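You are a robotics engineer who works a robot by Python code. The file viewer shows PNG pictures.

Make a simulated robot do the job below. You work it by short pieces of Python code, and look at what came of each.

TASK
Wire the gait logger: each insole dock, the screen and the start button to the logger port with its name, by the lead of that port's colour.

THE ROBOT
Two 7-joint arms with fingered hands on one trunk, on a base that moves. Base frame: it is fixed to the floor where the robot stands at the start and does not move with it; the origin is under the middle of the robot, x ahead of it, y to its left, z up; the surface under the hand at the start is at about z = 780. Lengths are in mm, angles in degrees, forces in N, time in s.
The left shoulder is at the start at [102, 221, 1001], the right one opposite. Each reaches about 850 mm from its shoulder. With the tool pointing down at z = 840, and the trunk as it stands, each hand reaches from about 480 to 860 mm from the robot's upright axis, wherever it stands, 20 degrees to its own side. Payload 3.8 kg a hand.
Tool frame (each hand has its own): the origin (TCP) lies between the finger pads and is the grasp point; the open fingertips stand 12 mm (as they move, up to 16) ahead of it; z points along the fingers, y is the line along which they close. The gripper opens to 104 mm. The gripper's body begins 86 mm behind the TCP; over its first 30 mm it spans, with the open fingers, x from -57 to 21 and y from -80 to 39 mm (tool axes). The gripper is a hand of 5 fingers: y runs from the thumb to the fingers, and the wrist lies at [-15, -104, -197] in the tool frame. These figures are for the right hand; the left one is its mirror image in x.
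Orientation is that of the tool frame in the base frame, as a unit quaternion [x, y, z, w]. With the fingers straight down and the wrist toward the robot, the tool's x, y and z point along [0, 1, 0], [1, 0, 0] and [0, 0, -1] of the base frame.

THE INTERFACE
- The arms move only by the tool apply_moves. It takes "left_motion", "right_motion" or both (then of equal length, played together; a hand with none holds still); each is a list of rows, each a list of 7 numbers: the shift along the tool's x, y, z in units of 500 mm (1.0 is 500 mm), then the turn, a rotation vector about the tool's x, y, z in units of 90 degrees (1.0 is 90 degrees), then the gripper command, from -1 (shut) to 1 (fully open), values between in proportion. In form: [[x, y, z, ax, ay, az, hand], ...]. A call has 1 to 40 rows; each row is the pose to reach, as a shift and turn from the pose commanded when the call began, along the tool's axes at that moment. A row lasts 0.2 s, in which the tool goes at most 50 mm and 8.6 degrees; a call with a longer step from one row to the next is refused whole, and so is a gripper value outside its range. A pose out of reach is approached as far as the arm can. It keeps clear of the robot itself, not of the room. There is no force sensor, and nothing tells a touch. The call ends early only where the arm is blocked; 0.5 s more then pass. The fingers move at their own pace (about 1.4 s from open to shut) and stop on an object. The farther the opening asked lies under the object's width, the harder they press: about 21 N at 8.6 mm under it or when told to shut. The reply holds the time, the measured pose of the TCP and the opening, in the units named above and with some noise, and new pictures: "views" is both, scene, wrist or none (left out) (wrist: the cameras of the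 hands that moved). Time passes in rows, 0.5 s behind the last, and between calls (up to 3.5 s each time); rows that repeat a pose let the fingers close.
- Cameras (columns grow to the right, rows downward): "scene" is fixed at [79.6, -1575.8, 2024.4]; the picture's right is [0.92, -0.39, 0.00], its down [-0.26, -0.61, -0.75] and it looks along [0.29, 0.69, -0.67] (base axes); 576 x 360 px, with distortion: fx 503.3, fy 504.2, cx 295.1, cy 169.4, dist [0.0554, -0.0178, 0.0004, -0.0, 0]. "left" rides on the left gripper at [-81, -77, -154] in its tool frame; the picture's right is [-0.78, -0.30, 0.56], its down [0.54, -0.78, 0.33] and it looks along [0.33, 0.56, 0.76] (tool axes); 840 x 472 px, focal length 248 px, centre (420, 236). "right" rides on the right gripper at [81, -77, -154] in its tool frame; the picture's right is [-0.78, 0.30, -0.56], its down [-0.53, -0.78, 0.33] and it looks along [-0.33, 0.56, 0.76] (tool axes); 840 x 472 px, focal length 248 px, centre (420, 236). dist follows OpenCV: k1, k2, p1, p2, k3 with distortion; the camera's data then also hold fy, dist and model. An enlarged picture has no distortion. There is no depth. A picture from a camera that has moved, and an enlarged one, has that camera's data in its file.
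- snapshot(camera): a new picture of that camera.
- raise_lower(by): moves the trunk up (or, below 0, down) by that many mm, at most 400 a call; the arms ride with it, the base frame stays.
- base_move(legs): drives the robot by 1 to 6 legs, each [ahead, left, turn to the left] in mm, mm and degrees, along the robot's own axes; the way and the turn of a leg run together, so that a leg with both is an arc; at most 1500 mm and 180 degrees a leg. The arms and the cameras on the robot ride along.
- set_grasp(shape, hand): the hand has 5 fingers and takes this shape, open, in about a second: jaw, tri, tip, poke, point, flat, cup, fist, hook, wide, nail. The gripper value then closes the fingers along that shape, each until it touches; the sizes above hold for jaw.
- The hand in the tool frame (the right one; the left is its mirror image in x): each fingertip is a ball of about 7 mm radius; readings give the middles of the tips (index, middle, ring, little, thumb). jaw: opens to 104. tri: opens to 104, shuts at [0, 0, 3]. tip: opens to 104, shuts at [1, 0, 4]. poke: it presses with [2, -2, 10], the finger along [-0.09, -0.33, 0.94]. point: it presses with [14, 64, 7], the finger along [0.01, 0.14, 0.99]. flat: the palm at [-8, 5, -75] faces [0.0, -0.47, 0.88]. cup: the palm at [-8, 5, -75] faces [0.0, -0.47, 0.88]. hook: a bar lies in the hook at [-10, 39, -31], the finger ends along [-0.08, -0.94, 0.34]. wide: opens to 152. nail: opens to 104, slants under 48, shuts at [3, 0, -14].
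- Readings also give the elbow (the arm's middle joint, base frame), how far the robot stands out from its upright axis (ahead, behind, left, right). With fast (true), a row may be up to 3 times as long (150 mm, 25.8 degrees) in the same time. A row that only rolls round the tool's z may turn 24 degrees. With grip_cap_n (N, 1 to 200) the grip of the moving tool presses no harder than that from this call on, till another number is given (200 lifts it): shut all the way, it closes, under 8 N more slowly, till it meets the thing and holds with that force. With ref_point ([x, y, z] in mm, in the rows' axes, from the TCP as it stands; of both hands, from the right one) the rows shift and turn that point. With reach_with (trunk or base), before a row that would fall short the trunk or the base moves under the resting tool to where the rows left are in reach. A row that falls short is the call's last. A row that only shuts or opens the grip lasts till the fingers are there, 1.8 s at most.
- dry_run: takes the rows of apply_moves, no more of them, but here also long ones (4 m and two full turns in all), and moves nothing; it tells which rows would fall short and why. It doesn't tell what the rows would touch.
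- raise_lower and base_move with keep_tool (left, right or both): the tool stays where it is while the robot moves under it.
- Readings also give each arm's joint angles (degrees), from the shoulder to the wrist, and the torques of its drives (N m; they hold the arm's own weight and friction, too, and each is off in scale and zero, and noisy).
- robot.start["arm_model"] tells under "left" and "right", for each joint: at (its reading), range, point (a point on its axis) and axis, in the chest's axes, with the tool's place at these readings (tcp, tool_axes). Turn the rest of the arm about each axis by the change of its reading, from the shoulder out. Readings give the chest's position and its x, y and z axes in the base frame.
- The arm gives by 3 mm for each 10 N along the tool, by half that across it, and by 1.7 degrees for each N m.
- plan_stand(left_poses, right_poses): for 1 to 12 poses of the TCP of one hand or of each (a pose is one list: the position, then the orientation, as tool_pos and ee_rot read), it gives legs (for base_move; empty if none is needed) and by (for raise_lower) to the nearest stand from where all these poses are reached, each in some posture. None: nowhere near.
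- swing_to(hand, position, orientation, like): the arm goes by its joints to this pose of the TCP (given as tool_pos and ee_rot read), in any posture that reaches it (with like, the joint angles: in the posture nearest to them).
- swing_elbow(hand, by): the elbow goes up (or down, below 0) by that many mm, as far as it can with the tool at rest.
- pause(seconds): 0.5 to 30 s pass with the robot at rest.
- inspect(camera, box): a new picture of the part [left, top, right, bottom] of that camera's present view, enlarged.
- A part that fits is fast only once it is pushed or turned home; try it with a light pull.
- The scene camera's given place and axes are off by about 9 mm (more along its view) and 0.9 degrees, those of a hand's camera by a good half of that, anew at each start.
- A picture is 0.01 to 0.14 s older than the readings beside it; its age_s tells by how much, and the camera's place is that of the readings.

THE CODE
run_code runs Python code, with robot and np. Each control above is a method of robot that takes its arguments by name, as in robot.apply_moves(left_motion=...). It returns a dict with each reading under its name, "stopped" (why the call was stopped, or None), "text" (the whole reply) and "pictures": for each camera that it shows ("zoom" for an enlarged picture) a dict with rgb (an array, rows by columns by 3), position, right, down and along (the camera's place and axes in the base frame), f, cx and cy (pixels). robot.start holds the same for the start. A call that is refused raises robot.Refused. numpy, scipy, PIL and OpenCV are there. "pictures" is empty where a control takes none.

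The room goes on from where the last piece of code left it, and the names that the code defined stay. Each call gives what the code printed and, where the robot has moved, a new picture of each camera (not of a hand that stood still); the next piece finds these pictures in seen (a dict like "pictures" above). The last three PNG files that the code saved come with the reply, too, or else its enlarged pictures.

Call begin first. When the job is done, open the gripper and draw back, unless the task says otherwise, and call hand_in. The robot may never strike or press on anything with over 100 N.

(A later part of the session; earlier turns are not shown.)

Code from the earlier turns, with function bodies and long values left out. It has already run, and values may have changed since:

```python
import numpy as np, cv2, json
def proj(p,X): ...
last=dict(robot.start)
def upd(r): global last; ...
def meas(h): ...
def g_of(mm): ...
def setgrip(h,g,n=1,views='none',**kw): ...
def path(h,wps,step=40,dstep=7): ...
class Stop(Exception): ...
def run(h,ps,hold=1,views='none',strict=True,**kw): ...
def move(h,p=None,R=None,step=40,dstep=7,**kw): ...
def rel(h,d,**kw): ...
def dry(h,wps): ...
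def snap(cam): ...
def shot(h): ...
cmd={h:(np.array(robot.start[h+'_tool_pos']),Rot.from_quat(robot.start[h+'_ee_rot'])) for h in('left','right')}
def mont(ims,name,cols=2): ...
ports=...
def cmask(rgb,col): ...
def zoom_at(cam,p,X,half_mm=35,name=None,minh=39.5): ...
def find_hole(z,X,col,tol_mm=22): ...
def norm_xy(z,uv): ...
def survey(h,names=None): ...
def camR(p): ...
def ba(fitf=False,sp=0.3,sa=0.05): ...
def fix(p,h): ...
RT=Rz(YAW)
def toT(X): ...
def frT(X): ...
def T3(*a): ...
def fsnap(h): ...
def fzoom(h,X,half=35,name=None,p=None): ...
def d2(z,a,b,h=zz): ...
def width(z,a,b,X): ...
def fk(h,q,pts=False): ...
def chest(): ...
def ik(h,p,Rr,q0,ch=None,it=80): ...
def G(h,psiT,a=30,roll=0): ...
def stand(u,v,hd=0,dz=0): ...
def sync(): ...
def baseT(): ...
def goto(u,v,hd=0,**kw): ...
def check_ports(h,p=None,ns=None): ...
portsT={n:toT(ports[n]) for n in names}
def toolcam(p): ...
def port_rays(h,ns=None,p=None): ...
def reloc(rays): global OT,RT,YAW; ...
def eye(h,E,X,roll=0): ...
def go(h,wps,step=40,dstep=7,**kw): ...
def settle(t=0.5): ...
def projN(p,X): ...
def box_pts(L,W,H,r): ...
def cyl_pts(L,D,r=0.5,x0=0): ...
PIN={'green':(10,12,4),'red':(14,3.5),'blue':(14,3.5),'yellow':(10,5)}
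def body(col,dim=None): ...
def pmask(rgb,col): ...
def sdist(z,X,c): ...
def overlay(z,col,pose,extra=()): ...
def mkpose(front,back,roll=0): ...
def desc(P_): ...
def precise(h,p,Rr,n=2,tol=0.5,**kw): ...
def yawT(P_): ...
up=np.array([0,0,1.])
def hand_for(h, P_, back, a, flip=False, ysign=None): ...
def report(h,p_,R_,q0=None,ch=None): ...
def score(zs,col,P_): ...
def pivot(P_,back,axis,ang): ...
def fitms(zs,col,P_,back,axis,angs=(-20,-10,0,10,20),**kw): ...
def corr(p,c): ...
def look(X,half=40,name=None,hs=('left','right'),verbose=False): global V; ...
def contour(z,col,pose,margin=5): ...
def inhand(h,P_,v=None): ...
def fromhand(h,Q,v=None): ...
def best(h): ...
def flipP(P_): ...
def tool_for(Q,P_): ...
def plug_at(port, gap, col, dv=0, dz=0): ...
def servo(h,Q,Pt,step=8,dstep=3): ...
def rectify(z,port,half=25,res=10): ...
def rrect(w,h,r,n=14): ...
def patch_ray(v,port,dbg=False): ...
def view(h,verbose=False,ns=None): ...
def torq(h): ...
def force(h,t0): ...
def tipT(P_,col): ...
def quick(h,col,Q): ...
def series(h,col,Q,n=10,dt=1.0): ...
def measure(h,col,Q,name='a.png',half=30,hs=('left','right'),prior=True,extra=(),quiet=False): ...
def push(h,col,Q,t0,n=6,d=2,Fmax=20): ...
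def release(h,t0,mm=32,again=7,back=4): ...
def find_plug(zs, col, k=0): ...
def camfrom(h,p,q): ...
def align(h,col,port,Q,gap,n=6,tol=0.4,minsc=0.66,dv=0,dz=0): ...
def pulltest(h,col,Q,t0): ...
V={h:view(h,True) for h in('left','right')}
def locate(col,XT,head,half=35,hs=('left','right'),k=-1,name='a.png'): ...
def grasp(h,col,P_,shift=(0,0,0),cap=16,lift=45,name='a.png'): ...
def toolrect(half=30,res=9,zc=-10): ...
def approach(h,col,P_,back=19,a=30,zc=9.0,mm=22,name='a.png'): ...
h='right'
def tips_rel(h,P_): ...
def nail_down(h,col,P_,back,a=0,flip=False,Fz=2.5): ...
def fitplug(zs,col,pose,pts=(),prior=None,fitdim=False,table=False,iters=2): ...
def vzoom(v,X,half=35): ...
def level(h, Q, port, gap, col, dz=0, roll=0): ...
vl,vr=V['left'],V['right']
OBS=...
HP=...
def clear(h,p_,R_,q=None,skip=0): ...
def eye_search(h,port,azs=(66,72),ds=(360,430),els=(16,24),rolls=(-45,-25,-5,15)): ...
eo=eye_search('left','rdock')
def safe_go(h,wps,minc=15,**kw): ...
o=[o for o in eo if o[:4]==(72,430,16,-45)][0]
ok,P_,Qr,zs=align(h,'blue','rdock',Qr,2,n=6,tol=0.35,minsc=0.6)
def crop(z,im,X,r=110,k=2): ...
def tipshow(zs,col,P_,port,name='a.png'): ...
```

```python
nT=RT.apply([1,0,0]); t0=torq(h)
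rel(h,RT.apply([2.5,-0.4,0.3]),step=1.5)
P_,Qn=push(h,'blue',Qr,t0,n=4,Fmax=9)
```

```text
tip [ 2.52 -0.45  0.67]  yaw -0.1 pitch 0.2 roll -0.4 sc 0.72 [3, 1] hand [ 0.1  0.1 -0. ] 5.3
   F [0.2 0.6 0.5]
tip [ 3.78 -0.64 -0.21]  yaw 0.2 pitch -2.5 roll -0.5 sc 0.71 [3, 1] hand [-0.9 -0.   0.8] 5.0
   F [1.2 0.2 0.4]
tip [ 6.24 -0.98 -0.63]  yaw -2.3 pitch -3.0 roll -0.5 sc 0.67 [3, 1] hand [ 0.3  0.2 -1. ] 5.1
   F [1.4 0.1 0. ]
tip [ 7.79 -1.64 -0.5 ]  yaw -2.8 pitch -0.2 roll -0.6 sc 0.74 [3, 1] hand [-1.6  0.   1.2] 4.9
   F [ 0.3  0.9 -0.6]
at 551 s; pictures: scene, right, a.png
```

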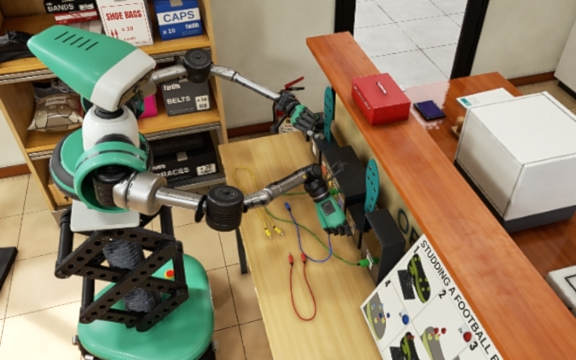

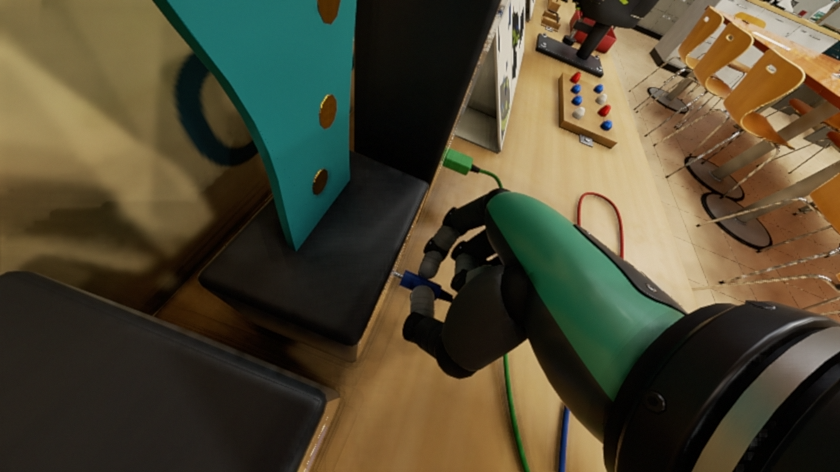

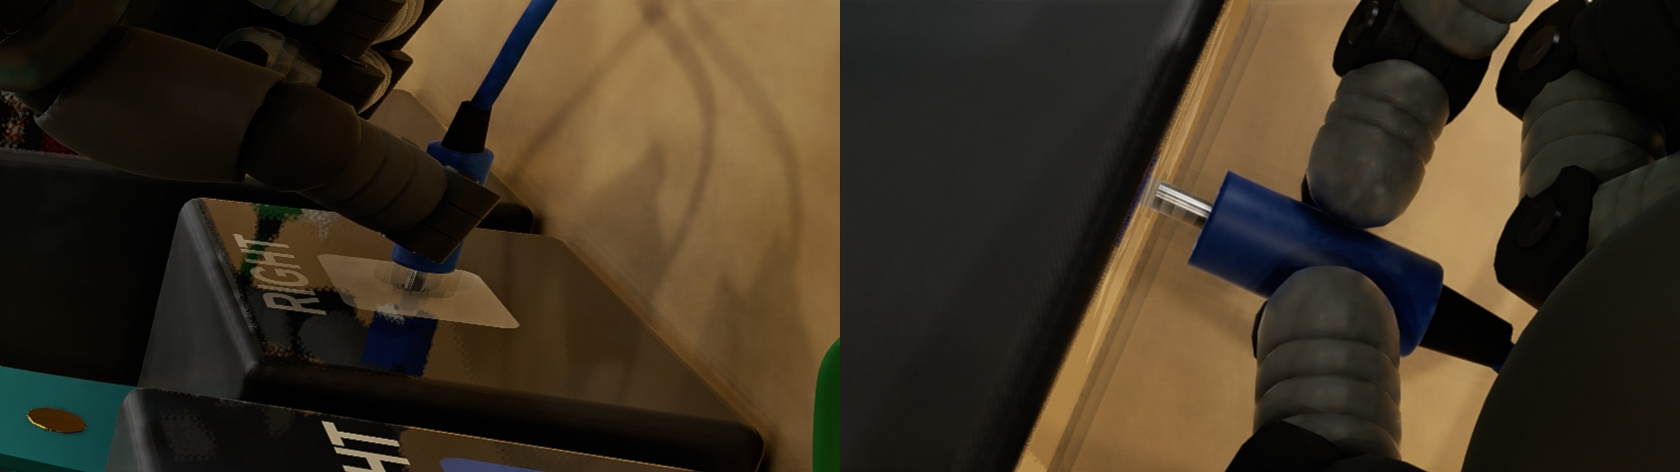

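```python
P_,Qn=push(h,'blue',Qn,t0,n=3,Fmax=12); print(tips_rel(h,P_))
```

```text
tip [ 8.03 -2.54 -0.46]  yaw -1.7 pitch -1.6 roll -0.6 sc 0.75 [3, 1] hand [-1.   0.1  0.7] 4.3
   F [ 1.9 -0.2  0.3]
tip [ 8.41 -1.8  -0.43]  yaw -2.1 pitch 0.3 roll -0.7 sc 0.74 [3, 1] hand [ 0.5 -0.3 -0.8] 3.8
   F [4.1 0.2 0.1]
tip [ 9.16  1.07 -0.16]  yaw 0.7 pitch -1.4 roll -0.6 sc 0.64 [3, 1] hand [-1.1 -0.7 -1.6] 3.6
   F [4.7 0.4 0.8]
[[-14.   -10.59   6.16]
 [-16.53  10.28   6.54]]
at 555 s; pictures: scene, right, a.png
```

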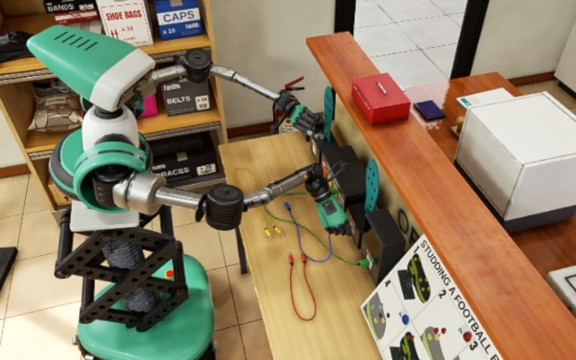

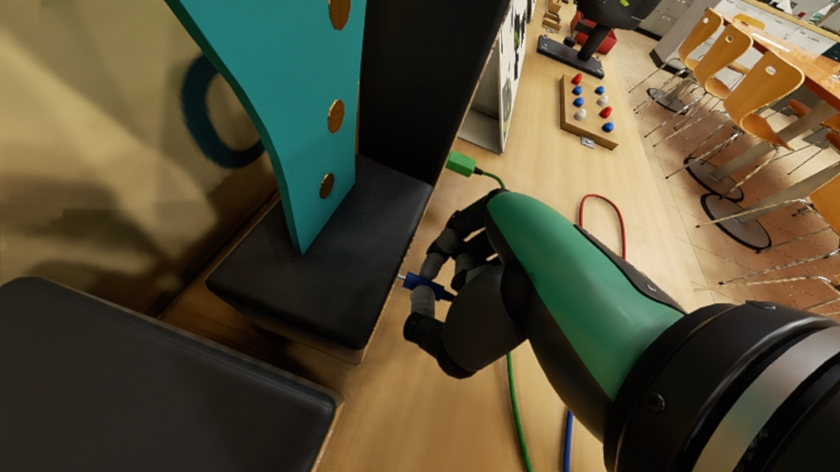

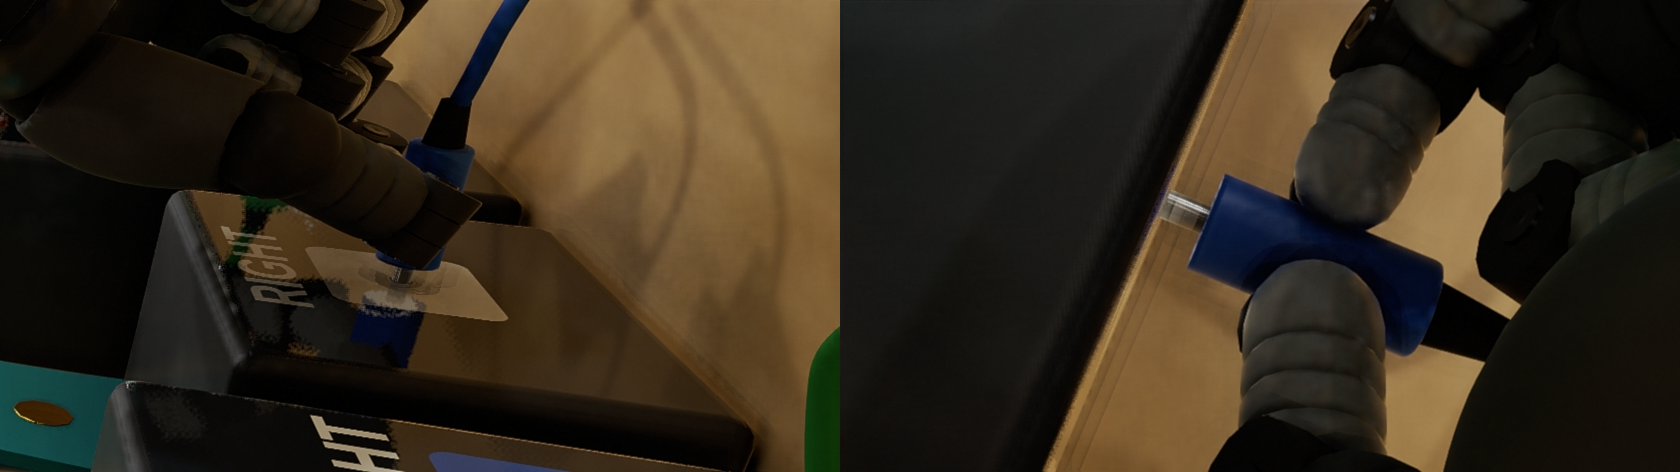

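```python
for i in range(3):
    rel(h,RT.apply([2,0,-0.5]),step=2); settle()
    P_,Qn,zs=measure(h,'blue',Qn,name=None,half=25); F=force(h,t0); tr=tips_rel(h,P_); print(F,tr[:,0],tr[:,2])
    if last[h+'_opening']<2 or tr[:,0].max()>-10.5 or F[0]>12: break
mont([z['rgb'] for z in zs],'a.png')
```

```text
tip [ 9.31  2.48 -0.8 ]  yaw 0.1 pitch -1.6 roll -0.5 sc 0.59 [3, 1] hand [-0.7  0.3 -0.6] 3.9
[5.  0.8 0.4] [-13.02 -15.54] [5.81 6.75]
tip [10.36  0.87 -0.43]  yaw -1.8 pitch -0.4 roll -0.5 sc 0.66 [3, 1] hand [-4.   0.8 -0.3] 4.6
[ 3.4  0.7 -0.9] [ -9.41 -12.29] [6.23 8.  ]
at 558 s; pictures: scene, right, a.png
```

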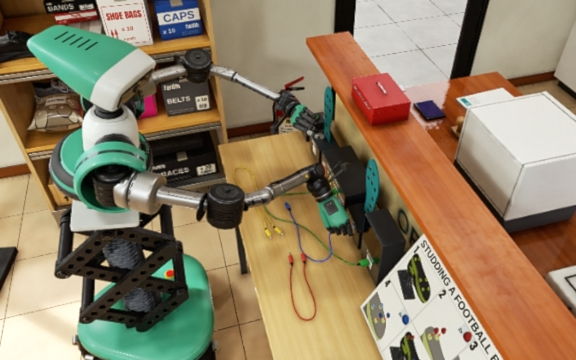

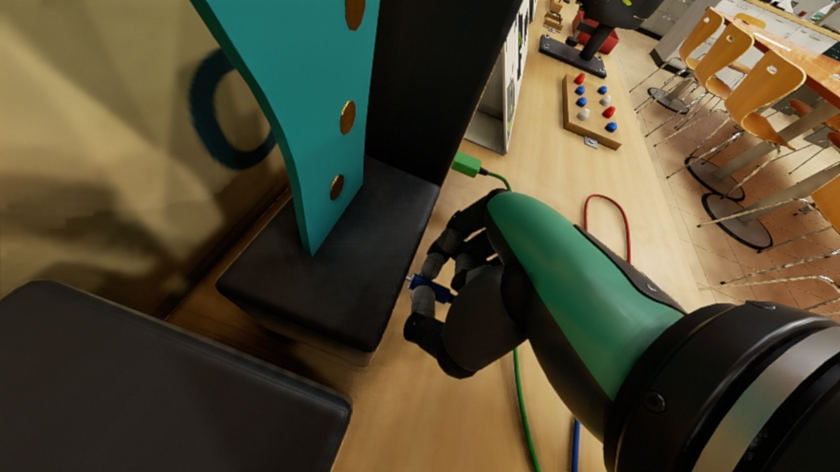

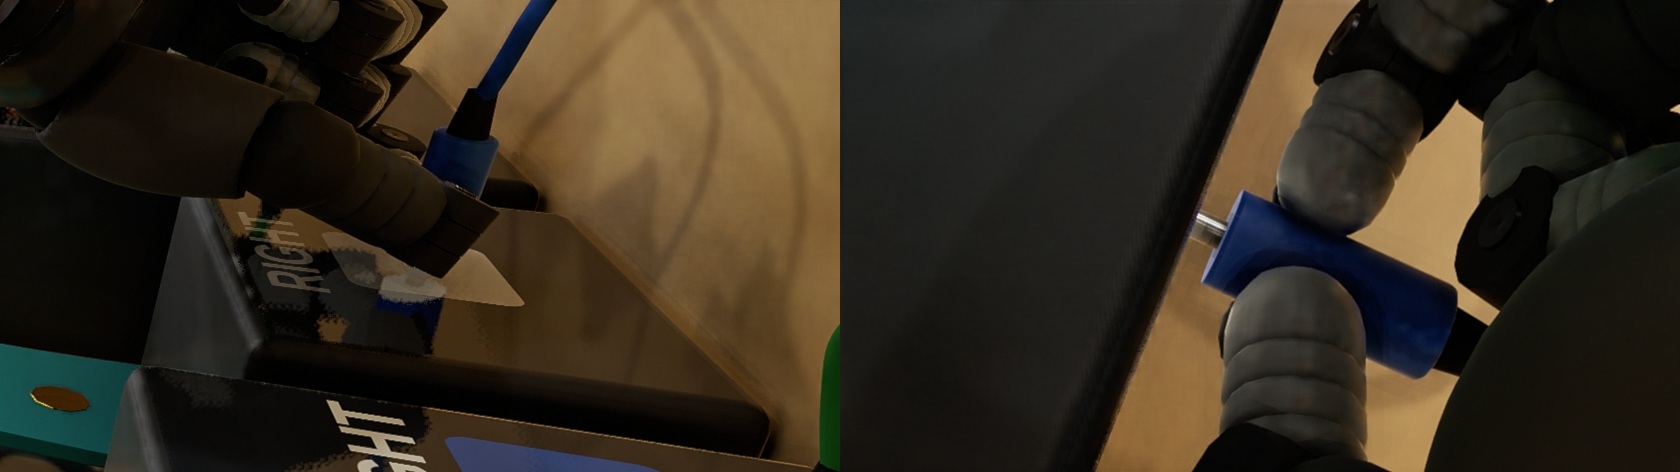

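```python
rel(h,-nT*2,step=2); print(force(h,t0))
setgrip(h,g_of(10),n=2); settle(); print(last[h+'_opening'])
zs=look(ports['rdock']-nT*18,28); ims=[z['rgb'] for z in zs]
Pn=fitplug(zs,'blue',plug_at('rdock',-9,'blue')); print(tipT(Pn,'blue')-portsT['rdock'],desc(Pn),score(zs,'blue',Pn))
if tipT(Pn,'blue')[0]>5:
    setgrip(h,g_of(22),n=2); settle(1); print(last[h+'_opening'])
    zs=look(ports['rdock']-nT*18,28); Pn=fitplug(zs,'blue',Pn); print(tipT(Pn,'blue')-portsT['rdock'],desc(Pn),score(zs,'blue',Pn))
    ims+=[overlay(z,'blue',Pn) for z in zs]
mont(ims,'a.png')
```

```text
[-0.1  0.2 -2.3]
10.9
[10.26  0.14 -1.46] front [  -3.68 -281.3   823.74] yaw 0.2 pitch -2.6 roll 0.0 0.6305230256944555
23.3
[ 9.88 -0.69 -1.3 ] front [  -4.06 -282.25  823.82] yaw 0.7 pitch -2.2 roll 0.0 0.6975183763781857
at 562 s; pictures: scene, right, a.png
```

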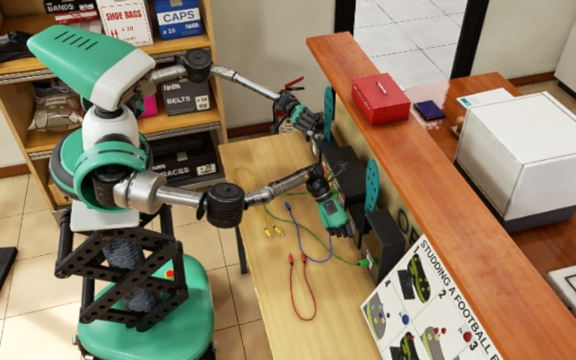

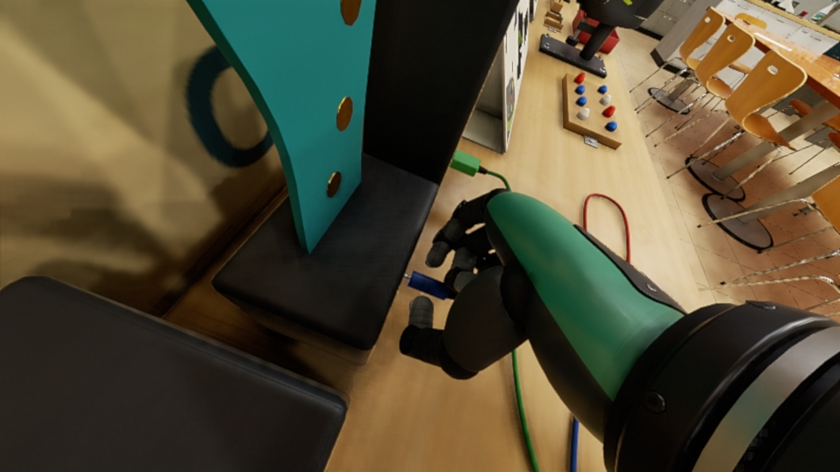

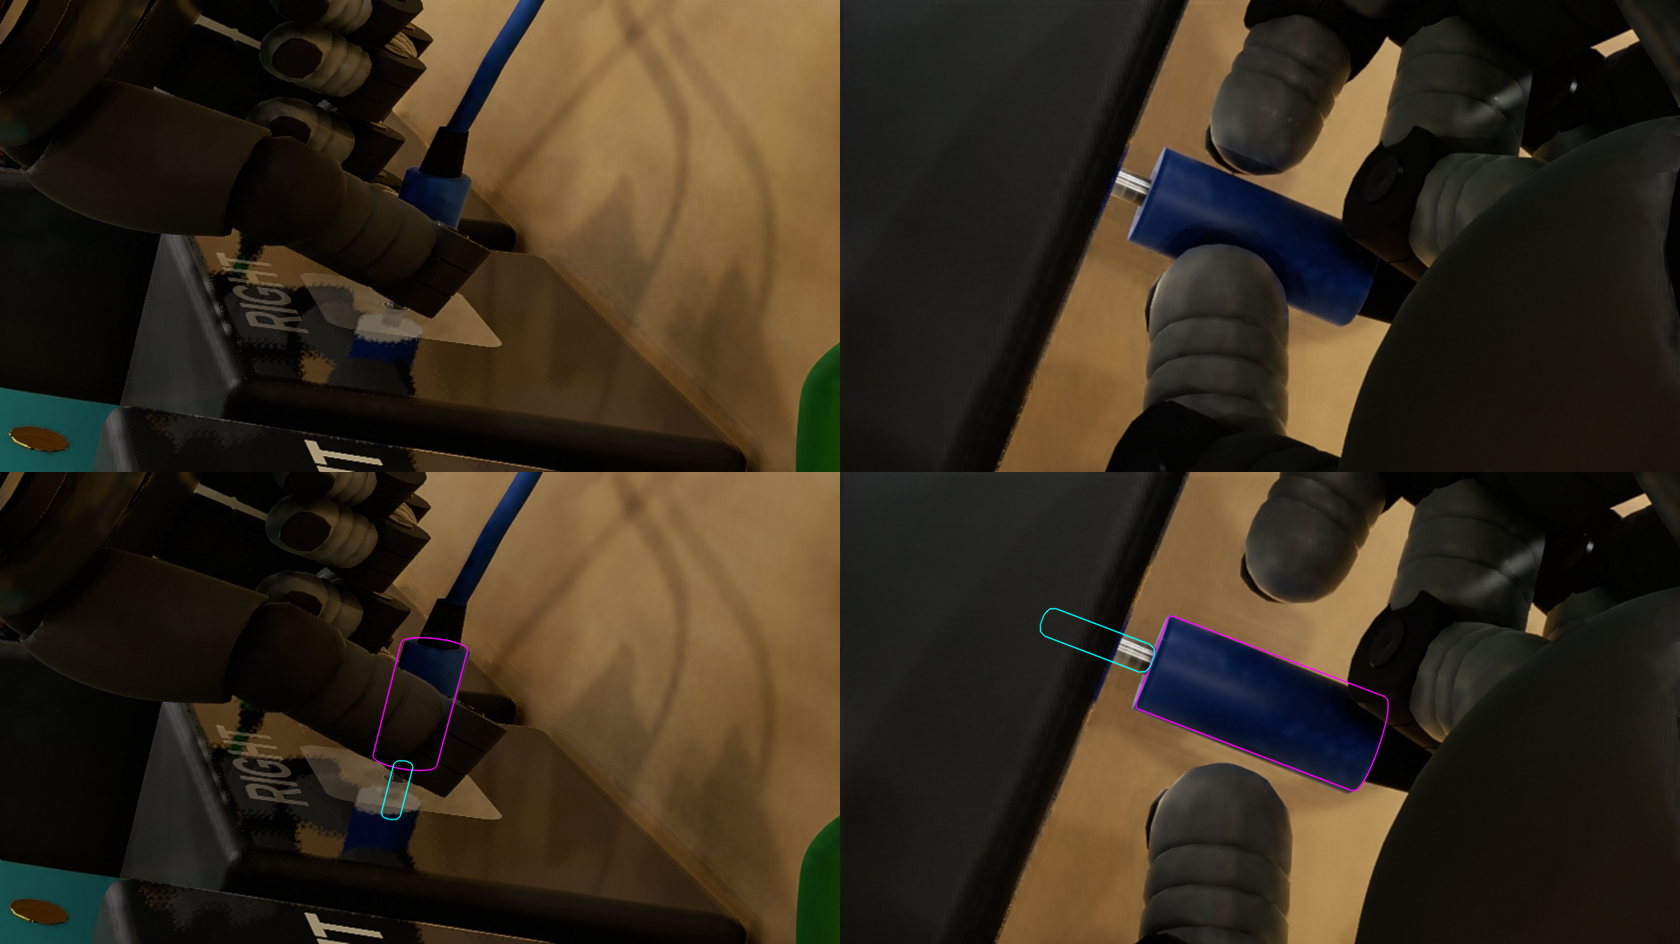

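```python
def regrip(h,col,port,depth,back=20,a=32,deep=1.5,name='a.png',away=True):
    nT=RT.apply([1,0,0])
    if away:
        go(h,[(cmd[h][0]+up*20-nT*6,None),(cmd[h][0]+up*50-nT*35,None)],step=10)
        upd(robot.set_grasp(shape='tip',hand=h)); setgrip(h,g_of(24),n=2)
    Rg=G(h,0,a); c=ports[port]+nT*(depth-PIN[col][0]-back)-up*deep; tgt=c-Rg.apply([0,-0.7,4.3])
    precise(h,tgt+up*25-nT*6,Rg,n=1,step=15,dstep=4)
    zs=look(ports[port]-nT*18,28); Pn=fitplug(zs,col,plug_at(port,-depth,col)); print(tipT(Pn,col)-portsT[port],desc(Pn),score(zs,col,Pn))
    dep=tipT(Pn,col)[0]-portsT[port][0]
    if abs(dep-depth)>2.5: mont(zs,name); raise Stop()
    tgt=tgt+nT*(dep-depth)
    precise(h,tgt,Rg,n=2,step=6,tol=0.6)
    zs=look(ports[port]-nT*18,28); Pn=fitplug(zs,col,Pn); print(tips_rel(h,Pn))
    mont([overlay(z,col,Pn) for z in zs],name); return Pn
Pn=regrip(h,'blue','rdock',10)
```

```text
precise right 1 [-0.34 -1.18 -0.58] [ 0.05  0.07 -0.11]
[ 9.79 -0.11  0.45] front [  -4.16 -281.67  824.75] yaw 0.7 pitch 1.1 roll -0.0 0.7286147643033486
precise right 2 [1.01 0.27 1.19] [-0.07 -0.39 -0.11]
[[-19.73 -16.51   0.23]
 [-20.    22.     1.1 ]]
at 573 s; pictures: scene, right, a.png
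```

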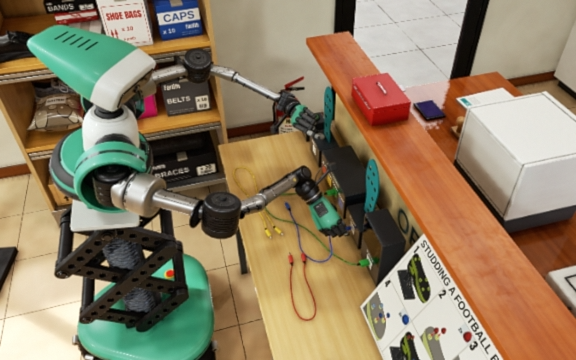

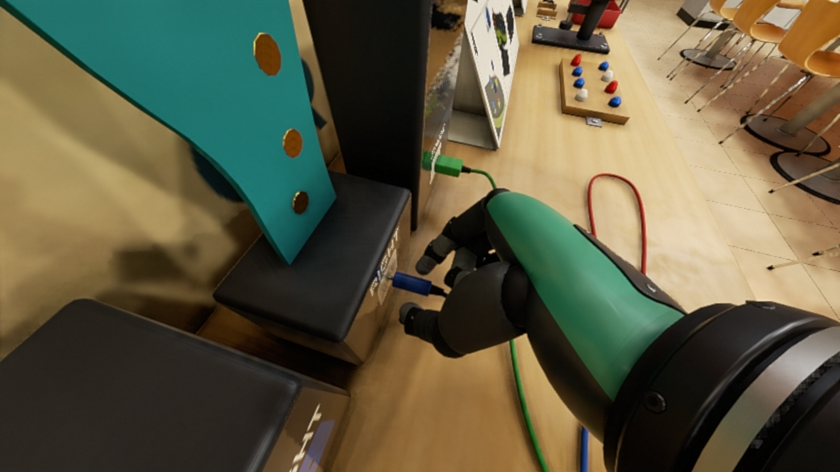

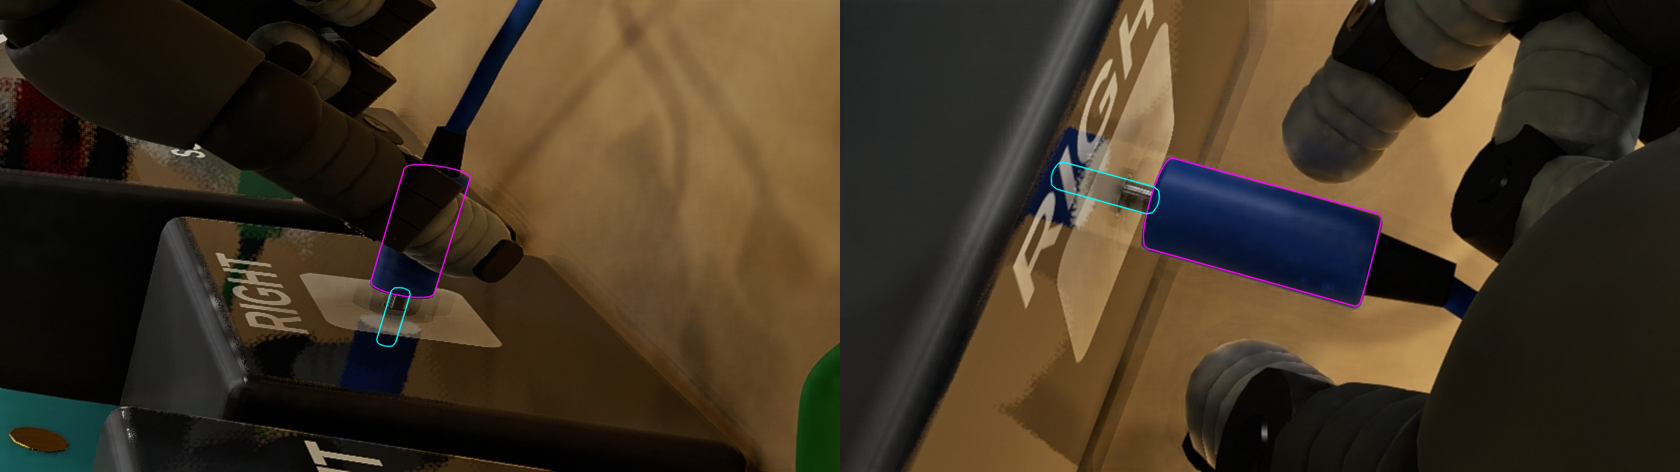

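```python
def close_push(h,col,Pn,cap=14,n=7):
    tr=tips_rel(h,Pn).mean(0)
    rel(h,RT.apply([0,-tr[1]*0.8,-(tr[2]+0.5)*0.8]),step=1.5); settle(); t0=torq(h)
    setgrip(h,g_of(13),n=2,grip_cap_n=7); setgrip(h,-1,n=2); r=setgrip(h,-1,n=2,grip_cap_n=cap); print('opening',r[h+'_opening'],force(h,t0))
    V[h]=view(h); Q=inhand(h,Pn)
    P_,Q=push(h,col,Q,t0,n=n,Fmax=14); print(tips_rel(h,P_)); return P_,Q,t0
P_,Qn,t0=close_push(h,'blue',Pn)
```

```text
opening 8.6 [ 1.2 -0.2  1. ]
tip [ 9.8  -0.07  0.61]  yaw 2.1 pitch 1.2 roll -0.0 sc 0.83 [2, 1] hand [ 0.3  0.1 -0.2] 8.6
   F [2.4 0.6 1.5]
tip [ 9.85 -0.12  0.56]  yaw 2.3 pitch 0.8 roll -0.2 sc 0.85 [2, 1] hand [-1.2  0.1 -0.3] 9.2
   F [5.9 0.7 2.6]
tip [10.07 -0.14  0.53]  yaw 1.9 pitch 0.4 roll -0.0 sc 0.81 [2, 1] hand [ 0.2 -0.5 -2.4] 9.1
   F [7.  0.6 3.5]
tip [10.14 -0.19  0.29]  yaw 1.2 pitch -1.1 roll -0.1 sc 0.82 [2, 1] hand [-1.2  0.4 -3.6] 9.1
   F [5.5 0.  8. ]
tip [10.2  -0.32  0.08]  yaw 0.7 pitch -1.8 roll -0.1 sc 0.83 [2, 1] hand [-0.6  0.  -1.4] 9.0
   F [5.1 0.3 8.3]
tip [10.16 -0.53  0.05]  yaw 0.5 pitch -1.9 roll -0.1 sc 0.79 [2, 1] hand [-1.1  0.  -1.2] 9.0
   F [5.9 0.2 8.9]
tip [10.12 -0.84 -0.38]  yaw -0.6 pitch -3.3 roll -0.1 sc 0.77 [2, 1] hand [-1.5 -0.2 -1.3] 9.1
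   F [ 6.5 -0.1 10.3]
[[-7.25 -7.09 -5.23]
 [-8.98  7.9  -6.55]]
at 586 s; pictures: scene, right, a.png
```

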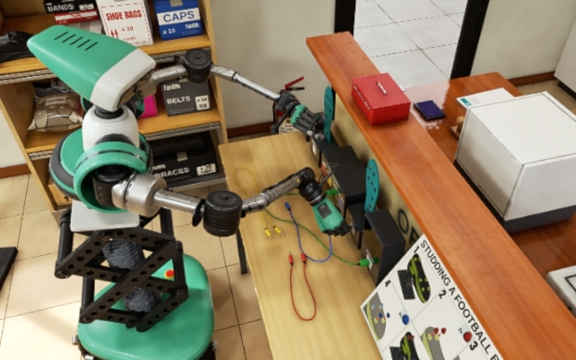

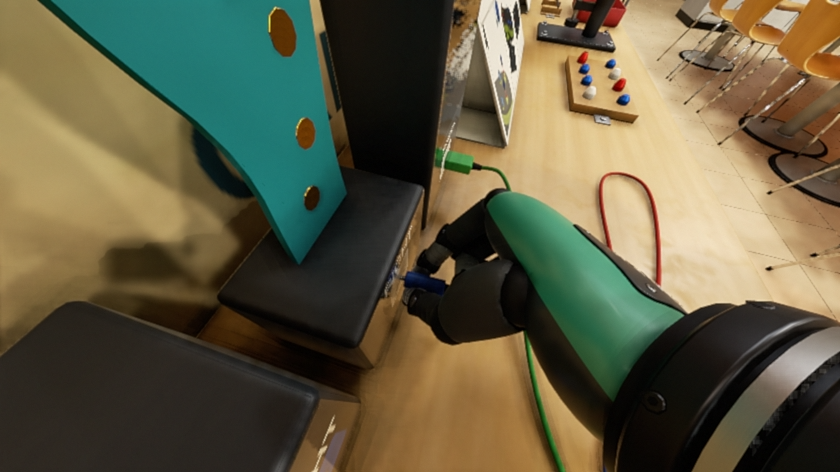

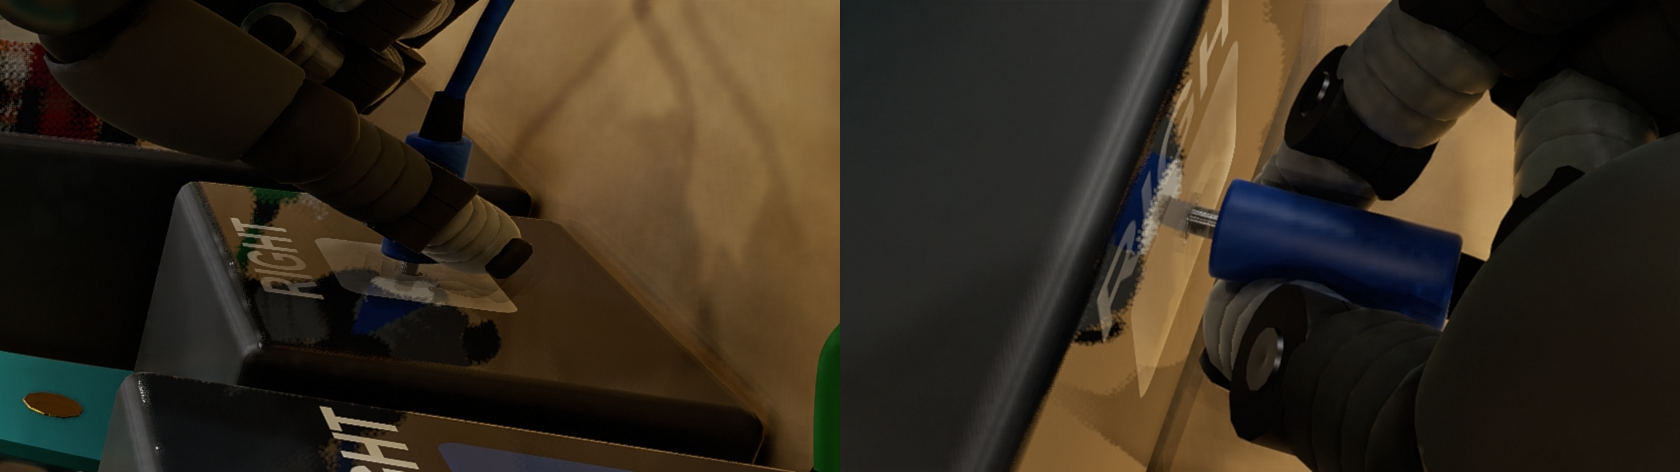

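```python
setgrip(h,g_of(24),n=2); settle(); print(force(h,t0))
rel(h,RT.apply([-10,0,3]),step=4); settle()
zs=look(ports['rdock']-nT*22,30,verbose=True); Pn=fitplug(zs,'blue',plug_at('rdock',-10,'blue')); print(tipT(Pn,'blue')-portsT['rdock'],desc(Pn),score(zs,'blue',Pn))
def tips_goto(h,col,Pn,want,n=3,tol=0.6,step=4):
    for i in range(n+1):
        V[h]=view(h); e=np.array(want)-tips_rel(h,Pn).mean(0)
        if np.abs(e).max()<tol or i==n: break
        P0=mkpose(Pn[0],Pn[0]-Pn[1].apply([1,0,0])); rel(h,P0[1].apply(e*(1 if np.abs(e).max()>2.5 else 0.7)),step=step); settle()
    print('tips',tips_rel(h,Pn).ravel())
tips_goto(h,'blue',Pn,[-35,0.3,1.0])
t0=torq(h)
r=setgrip(h,g_of(7),n=2,grip_cap_n=14); print(r[h+'_opening'])
zs=look(ports['rdock']-nT*25,28); Pn=fitplug(zs,'blue',Pn); print(tipT(Pn,'blue')-portsT['rdock'],tips_rel(h,Pn),force(h,t0))
mont([overlay(z,'blue',Pn) for z in zs],'a.png')
```

```text
[ 0.2 -0.2 -0.1]
left ['yellow'] [ 0.11  0.54 -0.8   0.11  0.03  0.04] [0.04]
rdock [ 0.92 -0.4 ] 0.875
left ['yellow', 'rdock'] [-0.12  0.56 -1.1  -0.03  0.08  0.16] [0.12 0.01]
rdock [ 2.08 -1.31] 0.9821428571428571
right ['rdock'] [ 1.42  1.26 -0.26  0.1  -0.09  0.05] [0.01]
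[10.   -0.22 -0.48] front [  -3.94 -281.66  824.62] yaw 0.2 pitch -2.2 roll 0.0 0.7835464471035357
tips [-33.65 -19.3    0.53 -35.71  19.31   1.27]
6.2
[10.05 -0.03  0.38] [[-33.92 -10.35   1.14]
 [-35.57   9.75   1.97]] [ 0.  -0.1  0.4]
at 595 s; pictures: scene, right, a.png
```

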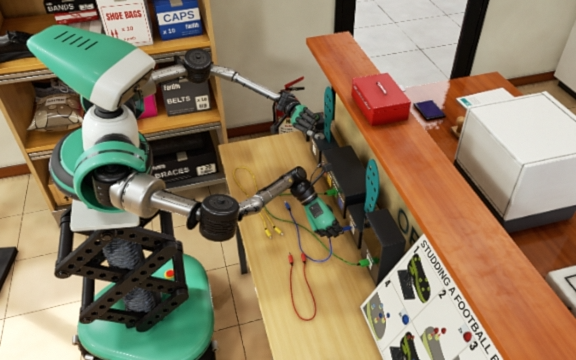

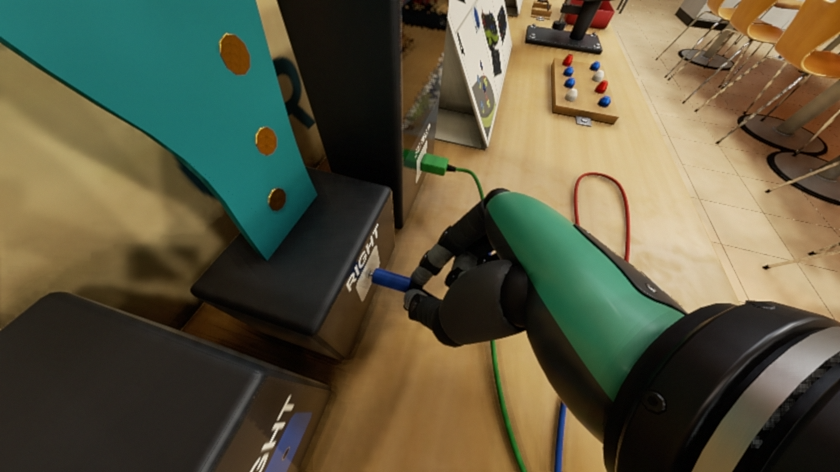

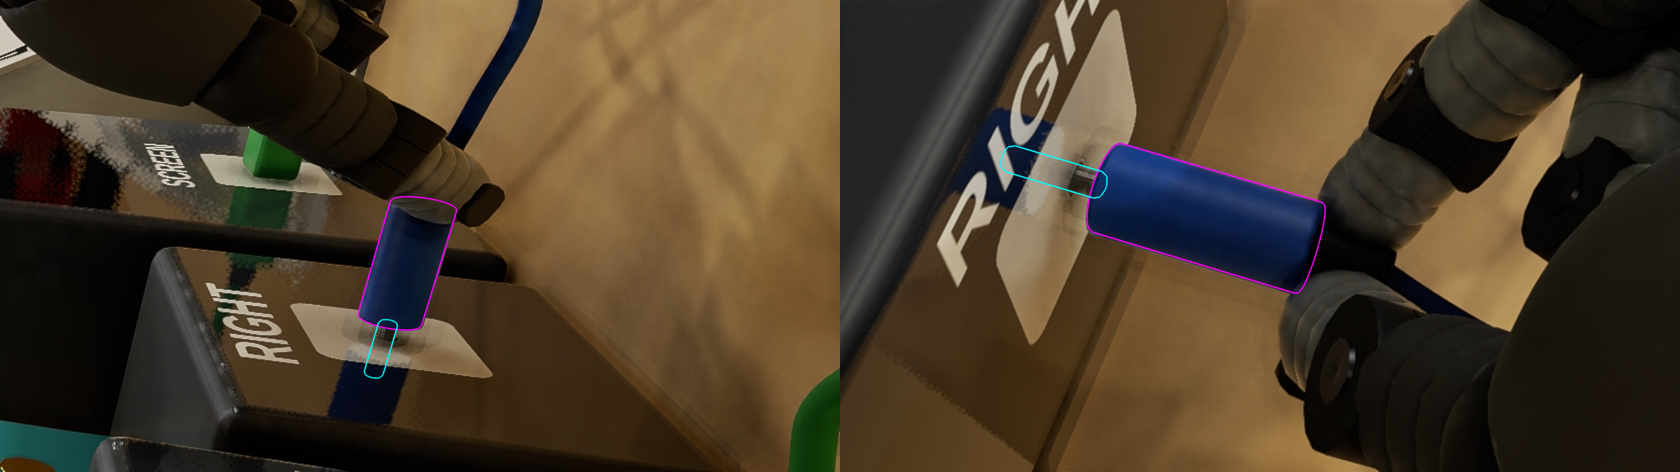

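```python
def shoulder_push(h,col,port,Pn,t0,n=9,Fmax=18,d=1.8,name='a.png'):
    nT=RT.apply([1,0,0]); corr_=np.zeros(3)
    for i in range(n):
        rel(h,nT*d+corr_,step=1.2); settle()
        zs=look(Pn[0]-nT*18,28); P0=Pn
        Pn=fitplug(zs,col,Pn,prior=lambda X: np.r_[(RT.inv().apply(X[0]-ports[port]))[1:]/0.5,RT.inv().apply(X[1].apply([1,0,0]))[1:]*57/2.5])
        t=tipT(Pn,col)-portsT[port]; tr=tips_rel(h,Pn).mean(0); F=force(h,t0)
        print('depth %.1f'%t[0],'tips',tr,'F',F,last[h+'_opening'],round(score(zs,col,Pn),2))
        corr_=RT.apply([0,0,-np.clip(F[2]*0.25,-1,1)])
        if F[0]>Fmax or abs(F[2])>5 or abs(F[1])>5 or abs(tr[2]-1)>3.5 or tr[0]>-24: break
        if t[0]>PIN[col][0]-0.2 and F[0]>11: break
    mont([overlay(z,col,Pn) for z in zs],name); return Pn
r=setgrip(h,g_of(3.5),n=2); print(r[h+'_opening'],force(h,t0))
Pn=shoulder_push(h,'blue','rdock',Pn,t0)
```

```text
2.1 [ 0.2 -0.2 -0.2]
depth 10.0 tips [-34.1    0.51   2.16] F [ 0.8  0.2 -0.2] 2.8 0.8
depth 10.0 tips [-33.56   0.55   1.61] F [2.1 0.3 0.7] 4.4 0.8
depth 9.9 tips [-32.9    0.13   0.99] F [3.3 0.6 1. ] 5.5 0.76
depth 10.0 tips [-32.35   0.29   1.07] F [5.1 1.  1.2] 4.8 0.79
depth 10.2 tips [-31.66   0.82   1.34] F [7.  0.9 0.8] 2.0 0.81
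depth 10.3 tips [-30.21  -0.77   1.26] F [6.7 0.5 0.3] 4.0 0.79
depth 10.4 tips [-23.68   0.87   1.27] F [2.2 0.3 0.8] 4.0 0.74
at 606 s; pictures: scene, right, a.png
```

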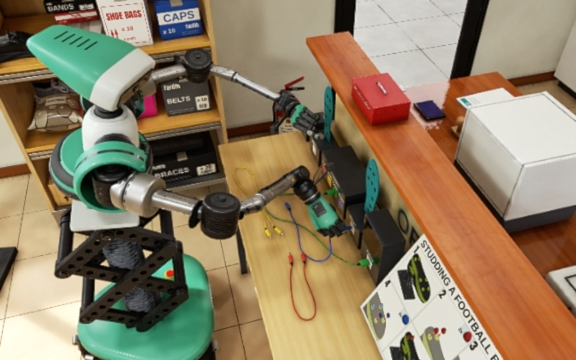

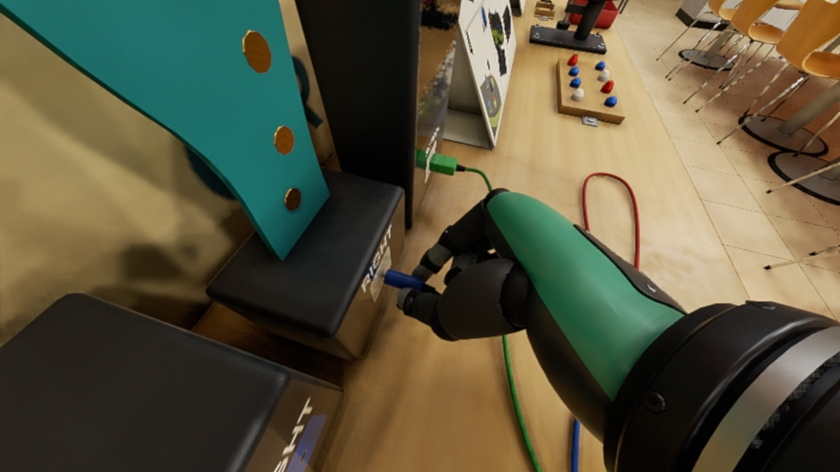

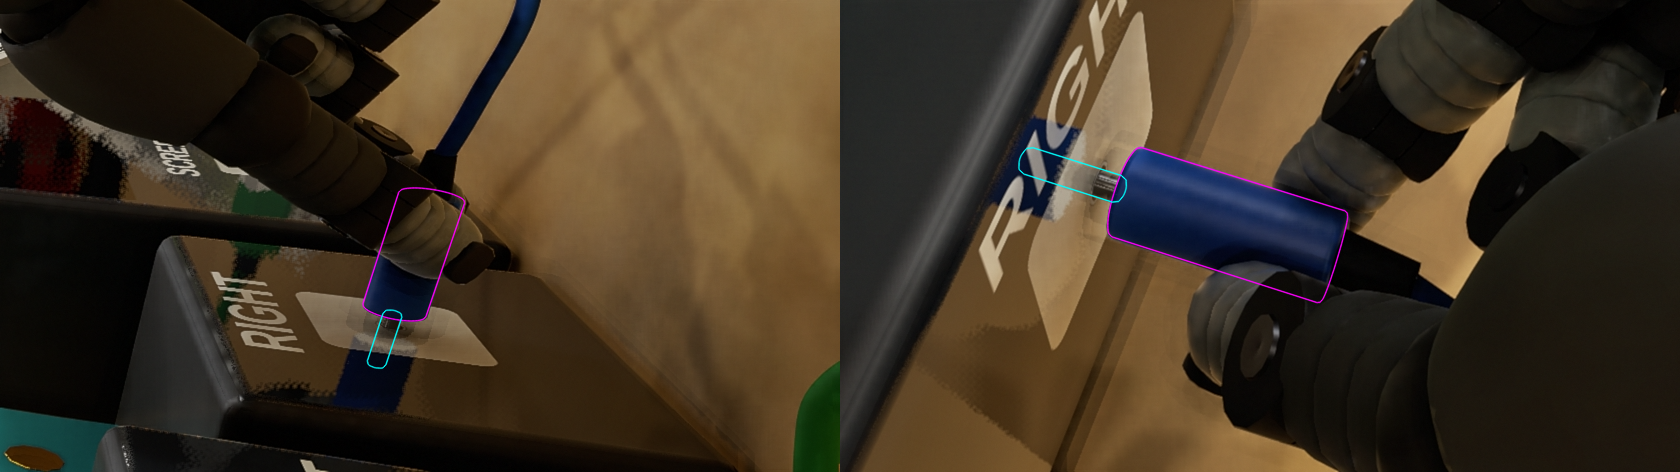

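```python
setgrip(h,g_of(20),n=2); rel(h,-nT*12,step=4); settle()
tips_goto(h,'blue',Pn,[-35,0.3,1.0],tol=0.5)
t0=torq(h)
setgrip(h,g_of(6),n=2); r=setgrip(h,-1,n=3,grip_cap_n=200); settle(); print(r[h+'_opening'],force(h,t0))
zs=look(ports['rdock']-nT*25,28); ims=[z['rgb'] for z in zs]; print(tips_rel(h,Pn))
Pn=shoulder_push(h,'blue','rdock',Pn,t0,n=10); mont(ims,'b.png')
```

```text
tips [-34.87 -17.85   0.3  -34.01  17.26   1.36]
0.1 [ 0.8  0.9 -0.2]
[[-34.01  -7.79   1.47]
 [-35.84   7.09   2.88]]
depth 10.2 tips [-34.78  -0.07   3.19] F [3.2 1.5 0.5] 0.1 0.78
depth 10.2 tips [-34.22   0.13   3.35] F [5.2 2.3 0.5] 0.1 0.76
depth 10.2 tips [-34.1    0.64   3.72] F [6.1 2.4 0.7] 0.1 0.77
depth 10.5 tips [-34.4    0.73   3.96] F [8.9 3.3 0.2] 0.1 0.77
depth 14.1 tips [-34.44   0.73   3.82] F [ 7.7  2.9 -0.3] 0.1 0.73
depth 14.2 tips [-34.32   0.58   3.7 ] F [ 9.2  2.8 -0.2] 0.1 0.73
depth 14.3 tips [-33.45   0.62   3.59] F [11.9  2.3 -0.5] 0.1 0.71
at 627 s; pictures: scene, right, a.png, b.png
```

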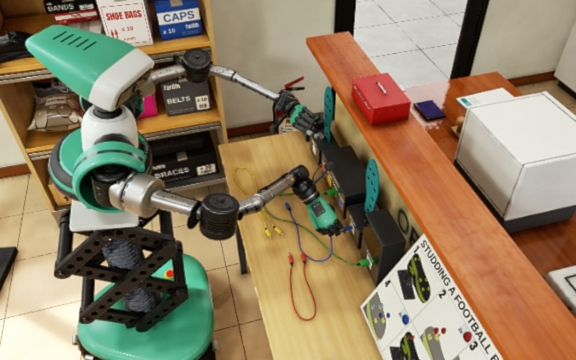

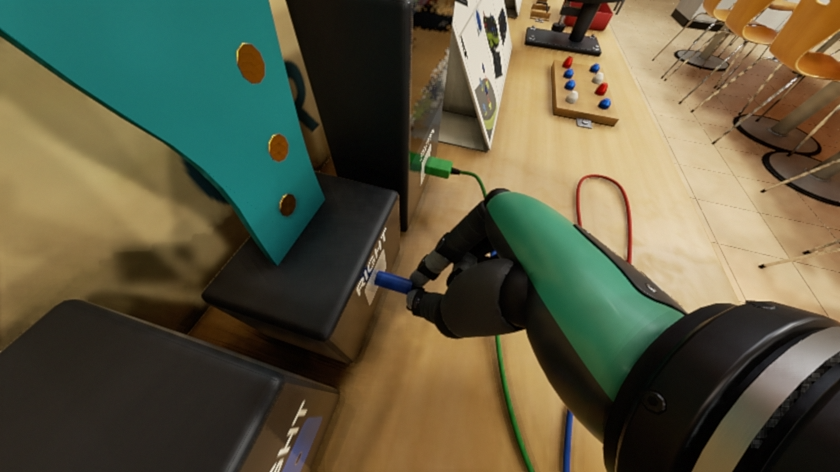

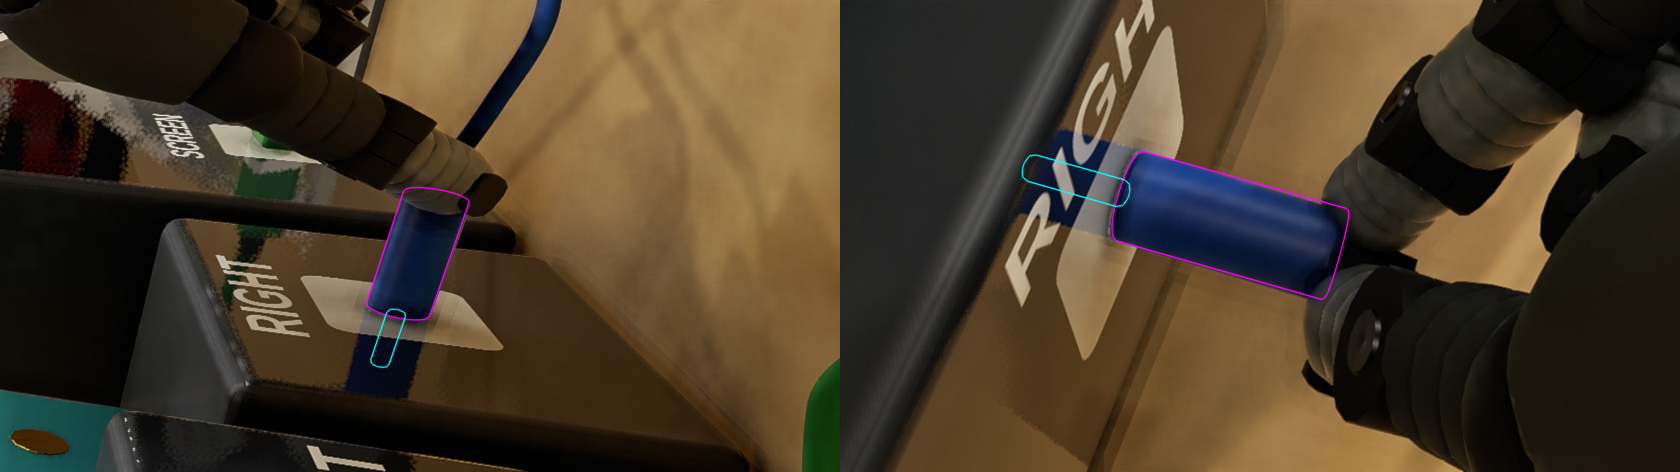

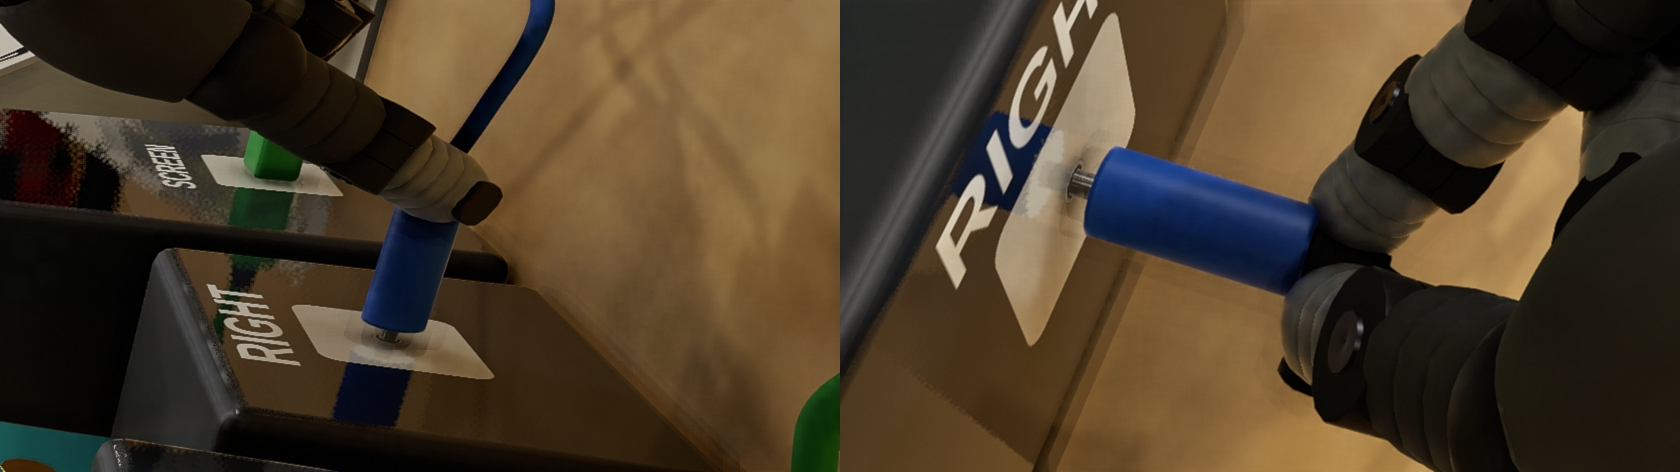

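```python
def fit_in(col,port,Pn,half=28):
    nT=RT.apply([1,0,0]); zs=look(Pn[0]-nT*14,half)
    Pn=fitplug(zs,col,Pn,prior=lambda X: np.r_[(RT.inv().apply(X[0]-ports[port]))[1:]/0.5,RT.inv().apply(X[1].apply([1,0,0]))[1:]*57/2.5])
    return Pn,zs,tipT(Pn,col)[0]-portsT[port][0]
def finish(h,col,port,Pn,t0,name='a.png'):
    nT=RT.apply([1,0,0])
    rel(h,-nT*6,step=2); setgrip(h,g_of(22),n=2); settle()
    tips_goto(h,col,Pn,[-19,0.3,1.0],n=2,tol=0.8); t0=torq(h)
    setgrip(h,g_of(13),n=2,grip_cap_n=8); setgrip(h,-1,n=2); settle(); F0=force(h,t0)
    for i in range(4):
        rel(h,-nT*1.5,step=1.5); settle(); F=force(h,t0); print('pull',F)
        if F[0]<-2: break
    Pn,zs,dep=fit_in(col,port,Pn); print('depth under pull %.1f'%dep)
    rel(h,nT*1.5*(i+1),step=1.5); setgrip(h,g_of(24),n=2)
    go(h,[(cmd[h][0]+up*22-nT*6,None),(cmd[h][0]+up*65-nT*50,None)],step=10); settle()
    Pn,zs,dep=fit_in(col,port,Pn); print('depth at rest %.1f'%dep); mont([z['rgb'] for z in zs],name); return dep
dep=finish(h,'blue','rdock',Pn,t0)
```

```text
tips [-18.94 -18.74   1.3  -18.59  18.26   0.54]
pull [-1.5 -1.2  0.3]
pull [-3.4 -0.8  0.4]
depth under pull 14.9
depth at rest 14.1
at 643 s; pictures: scene, right, a.png
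```

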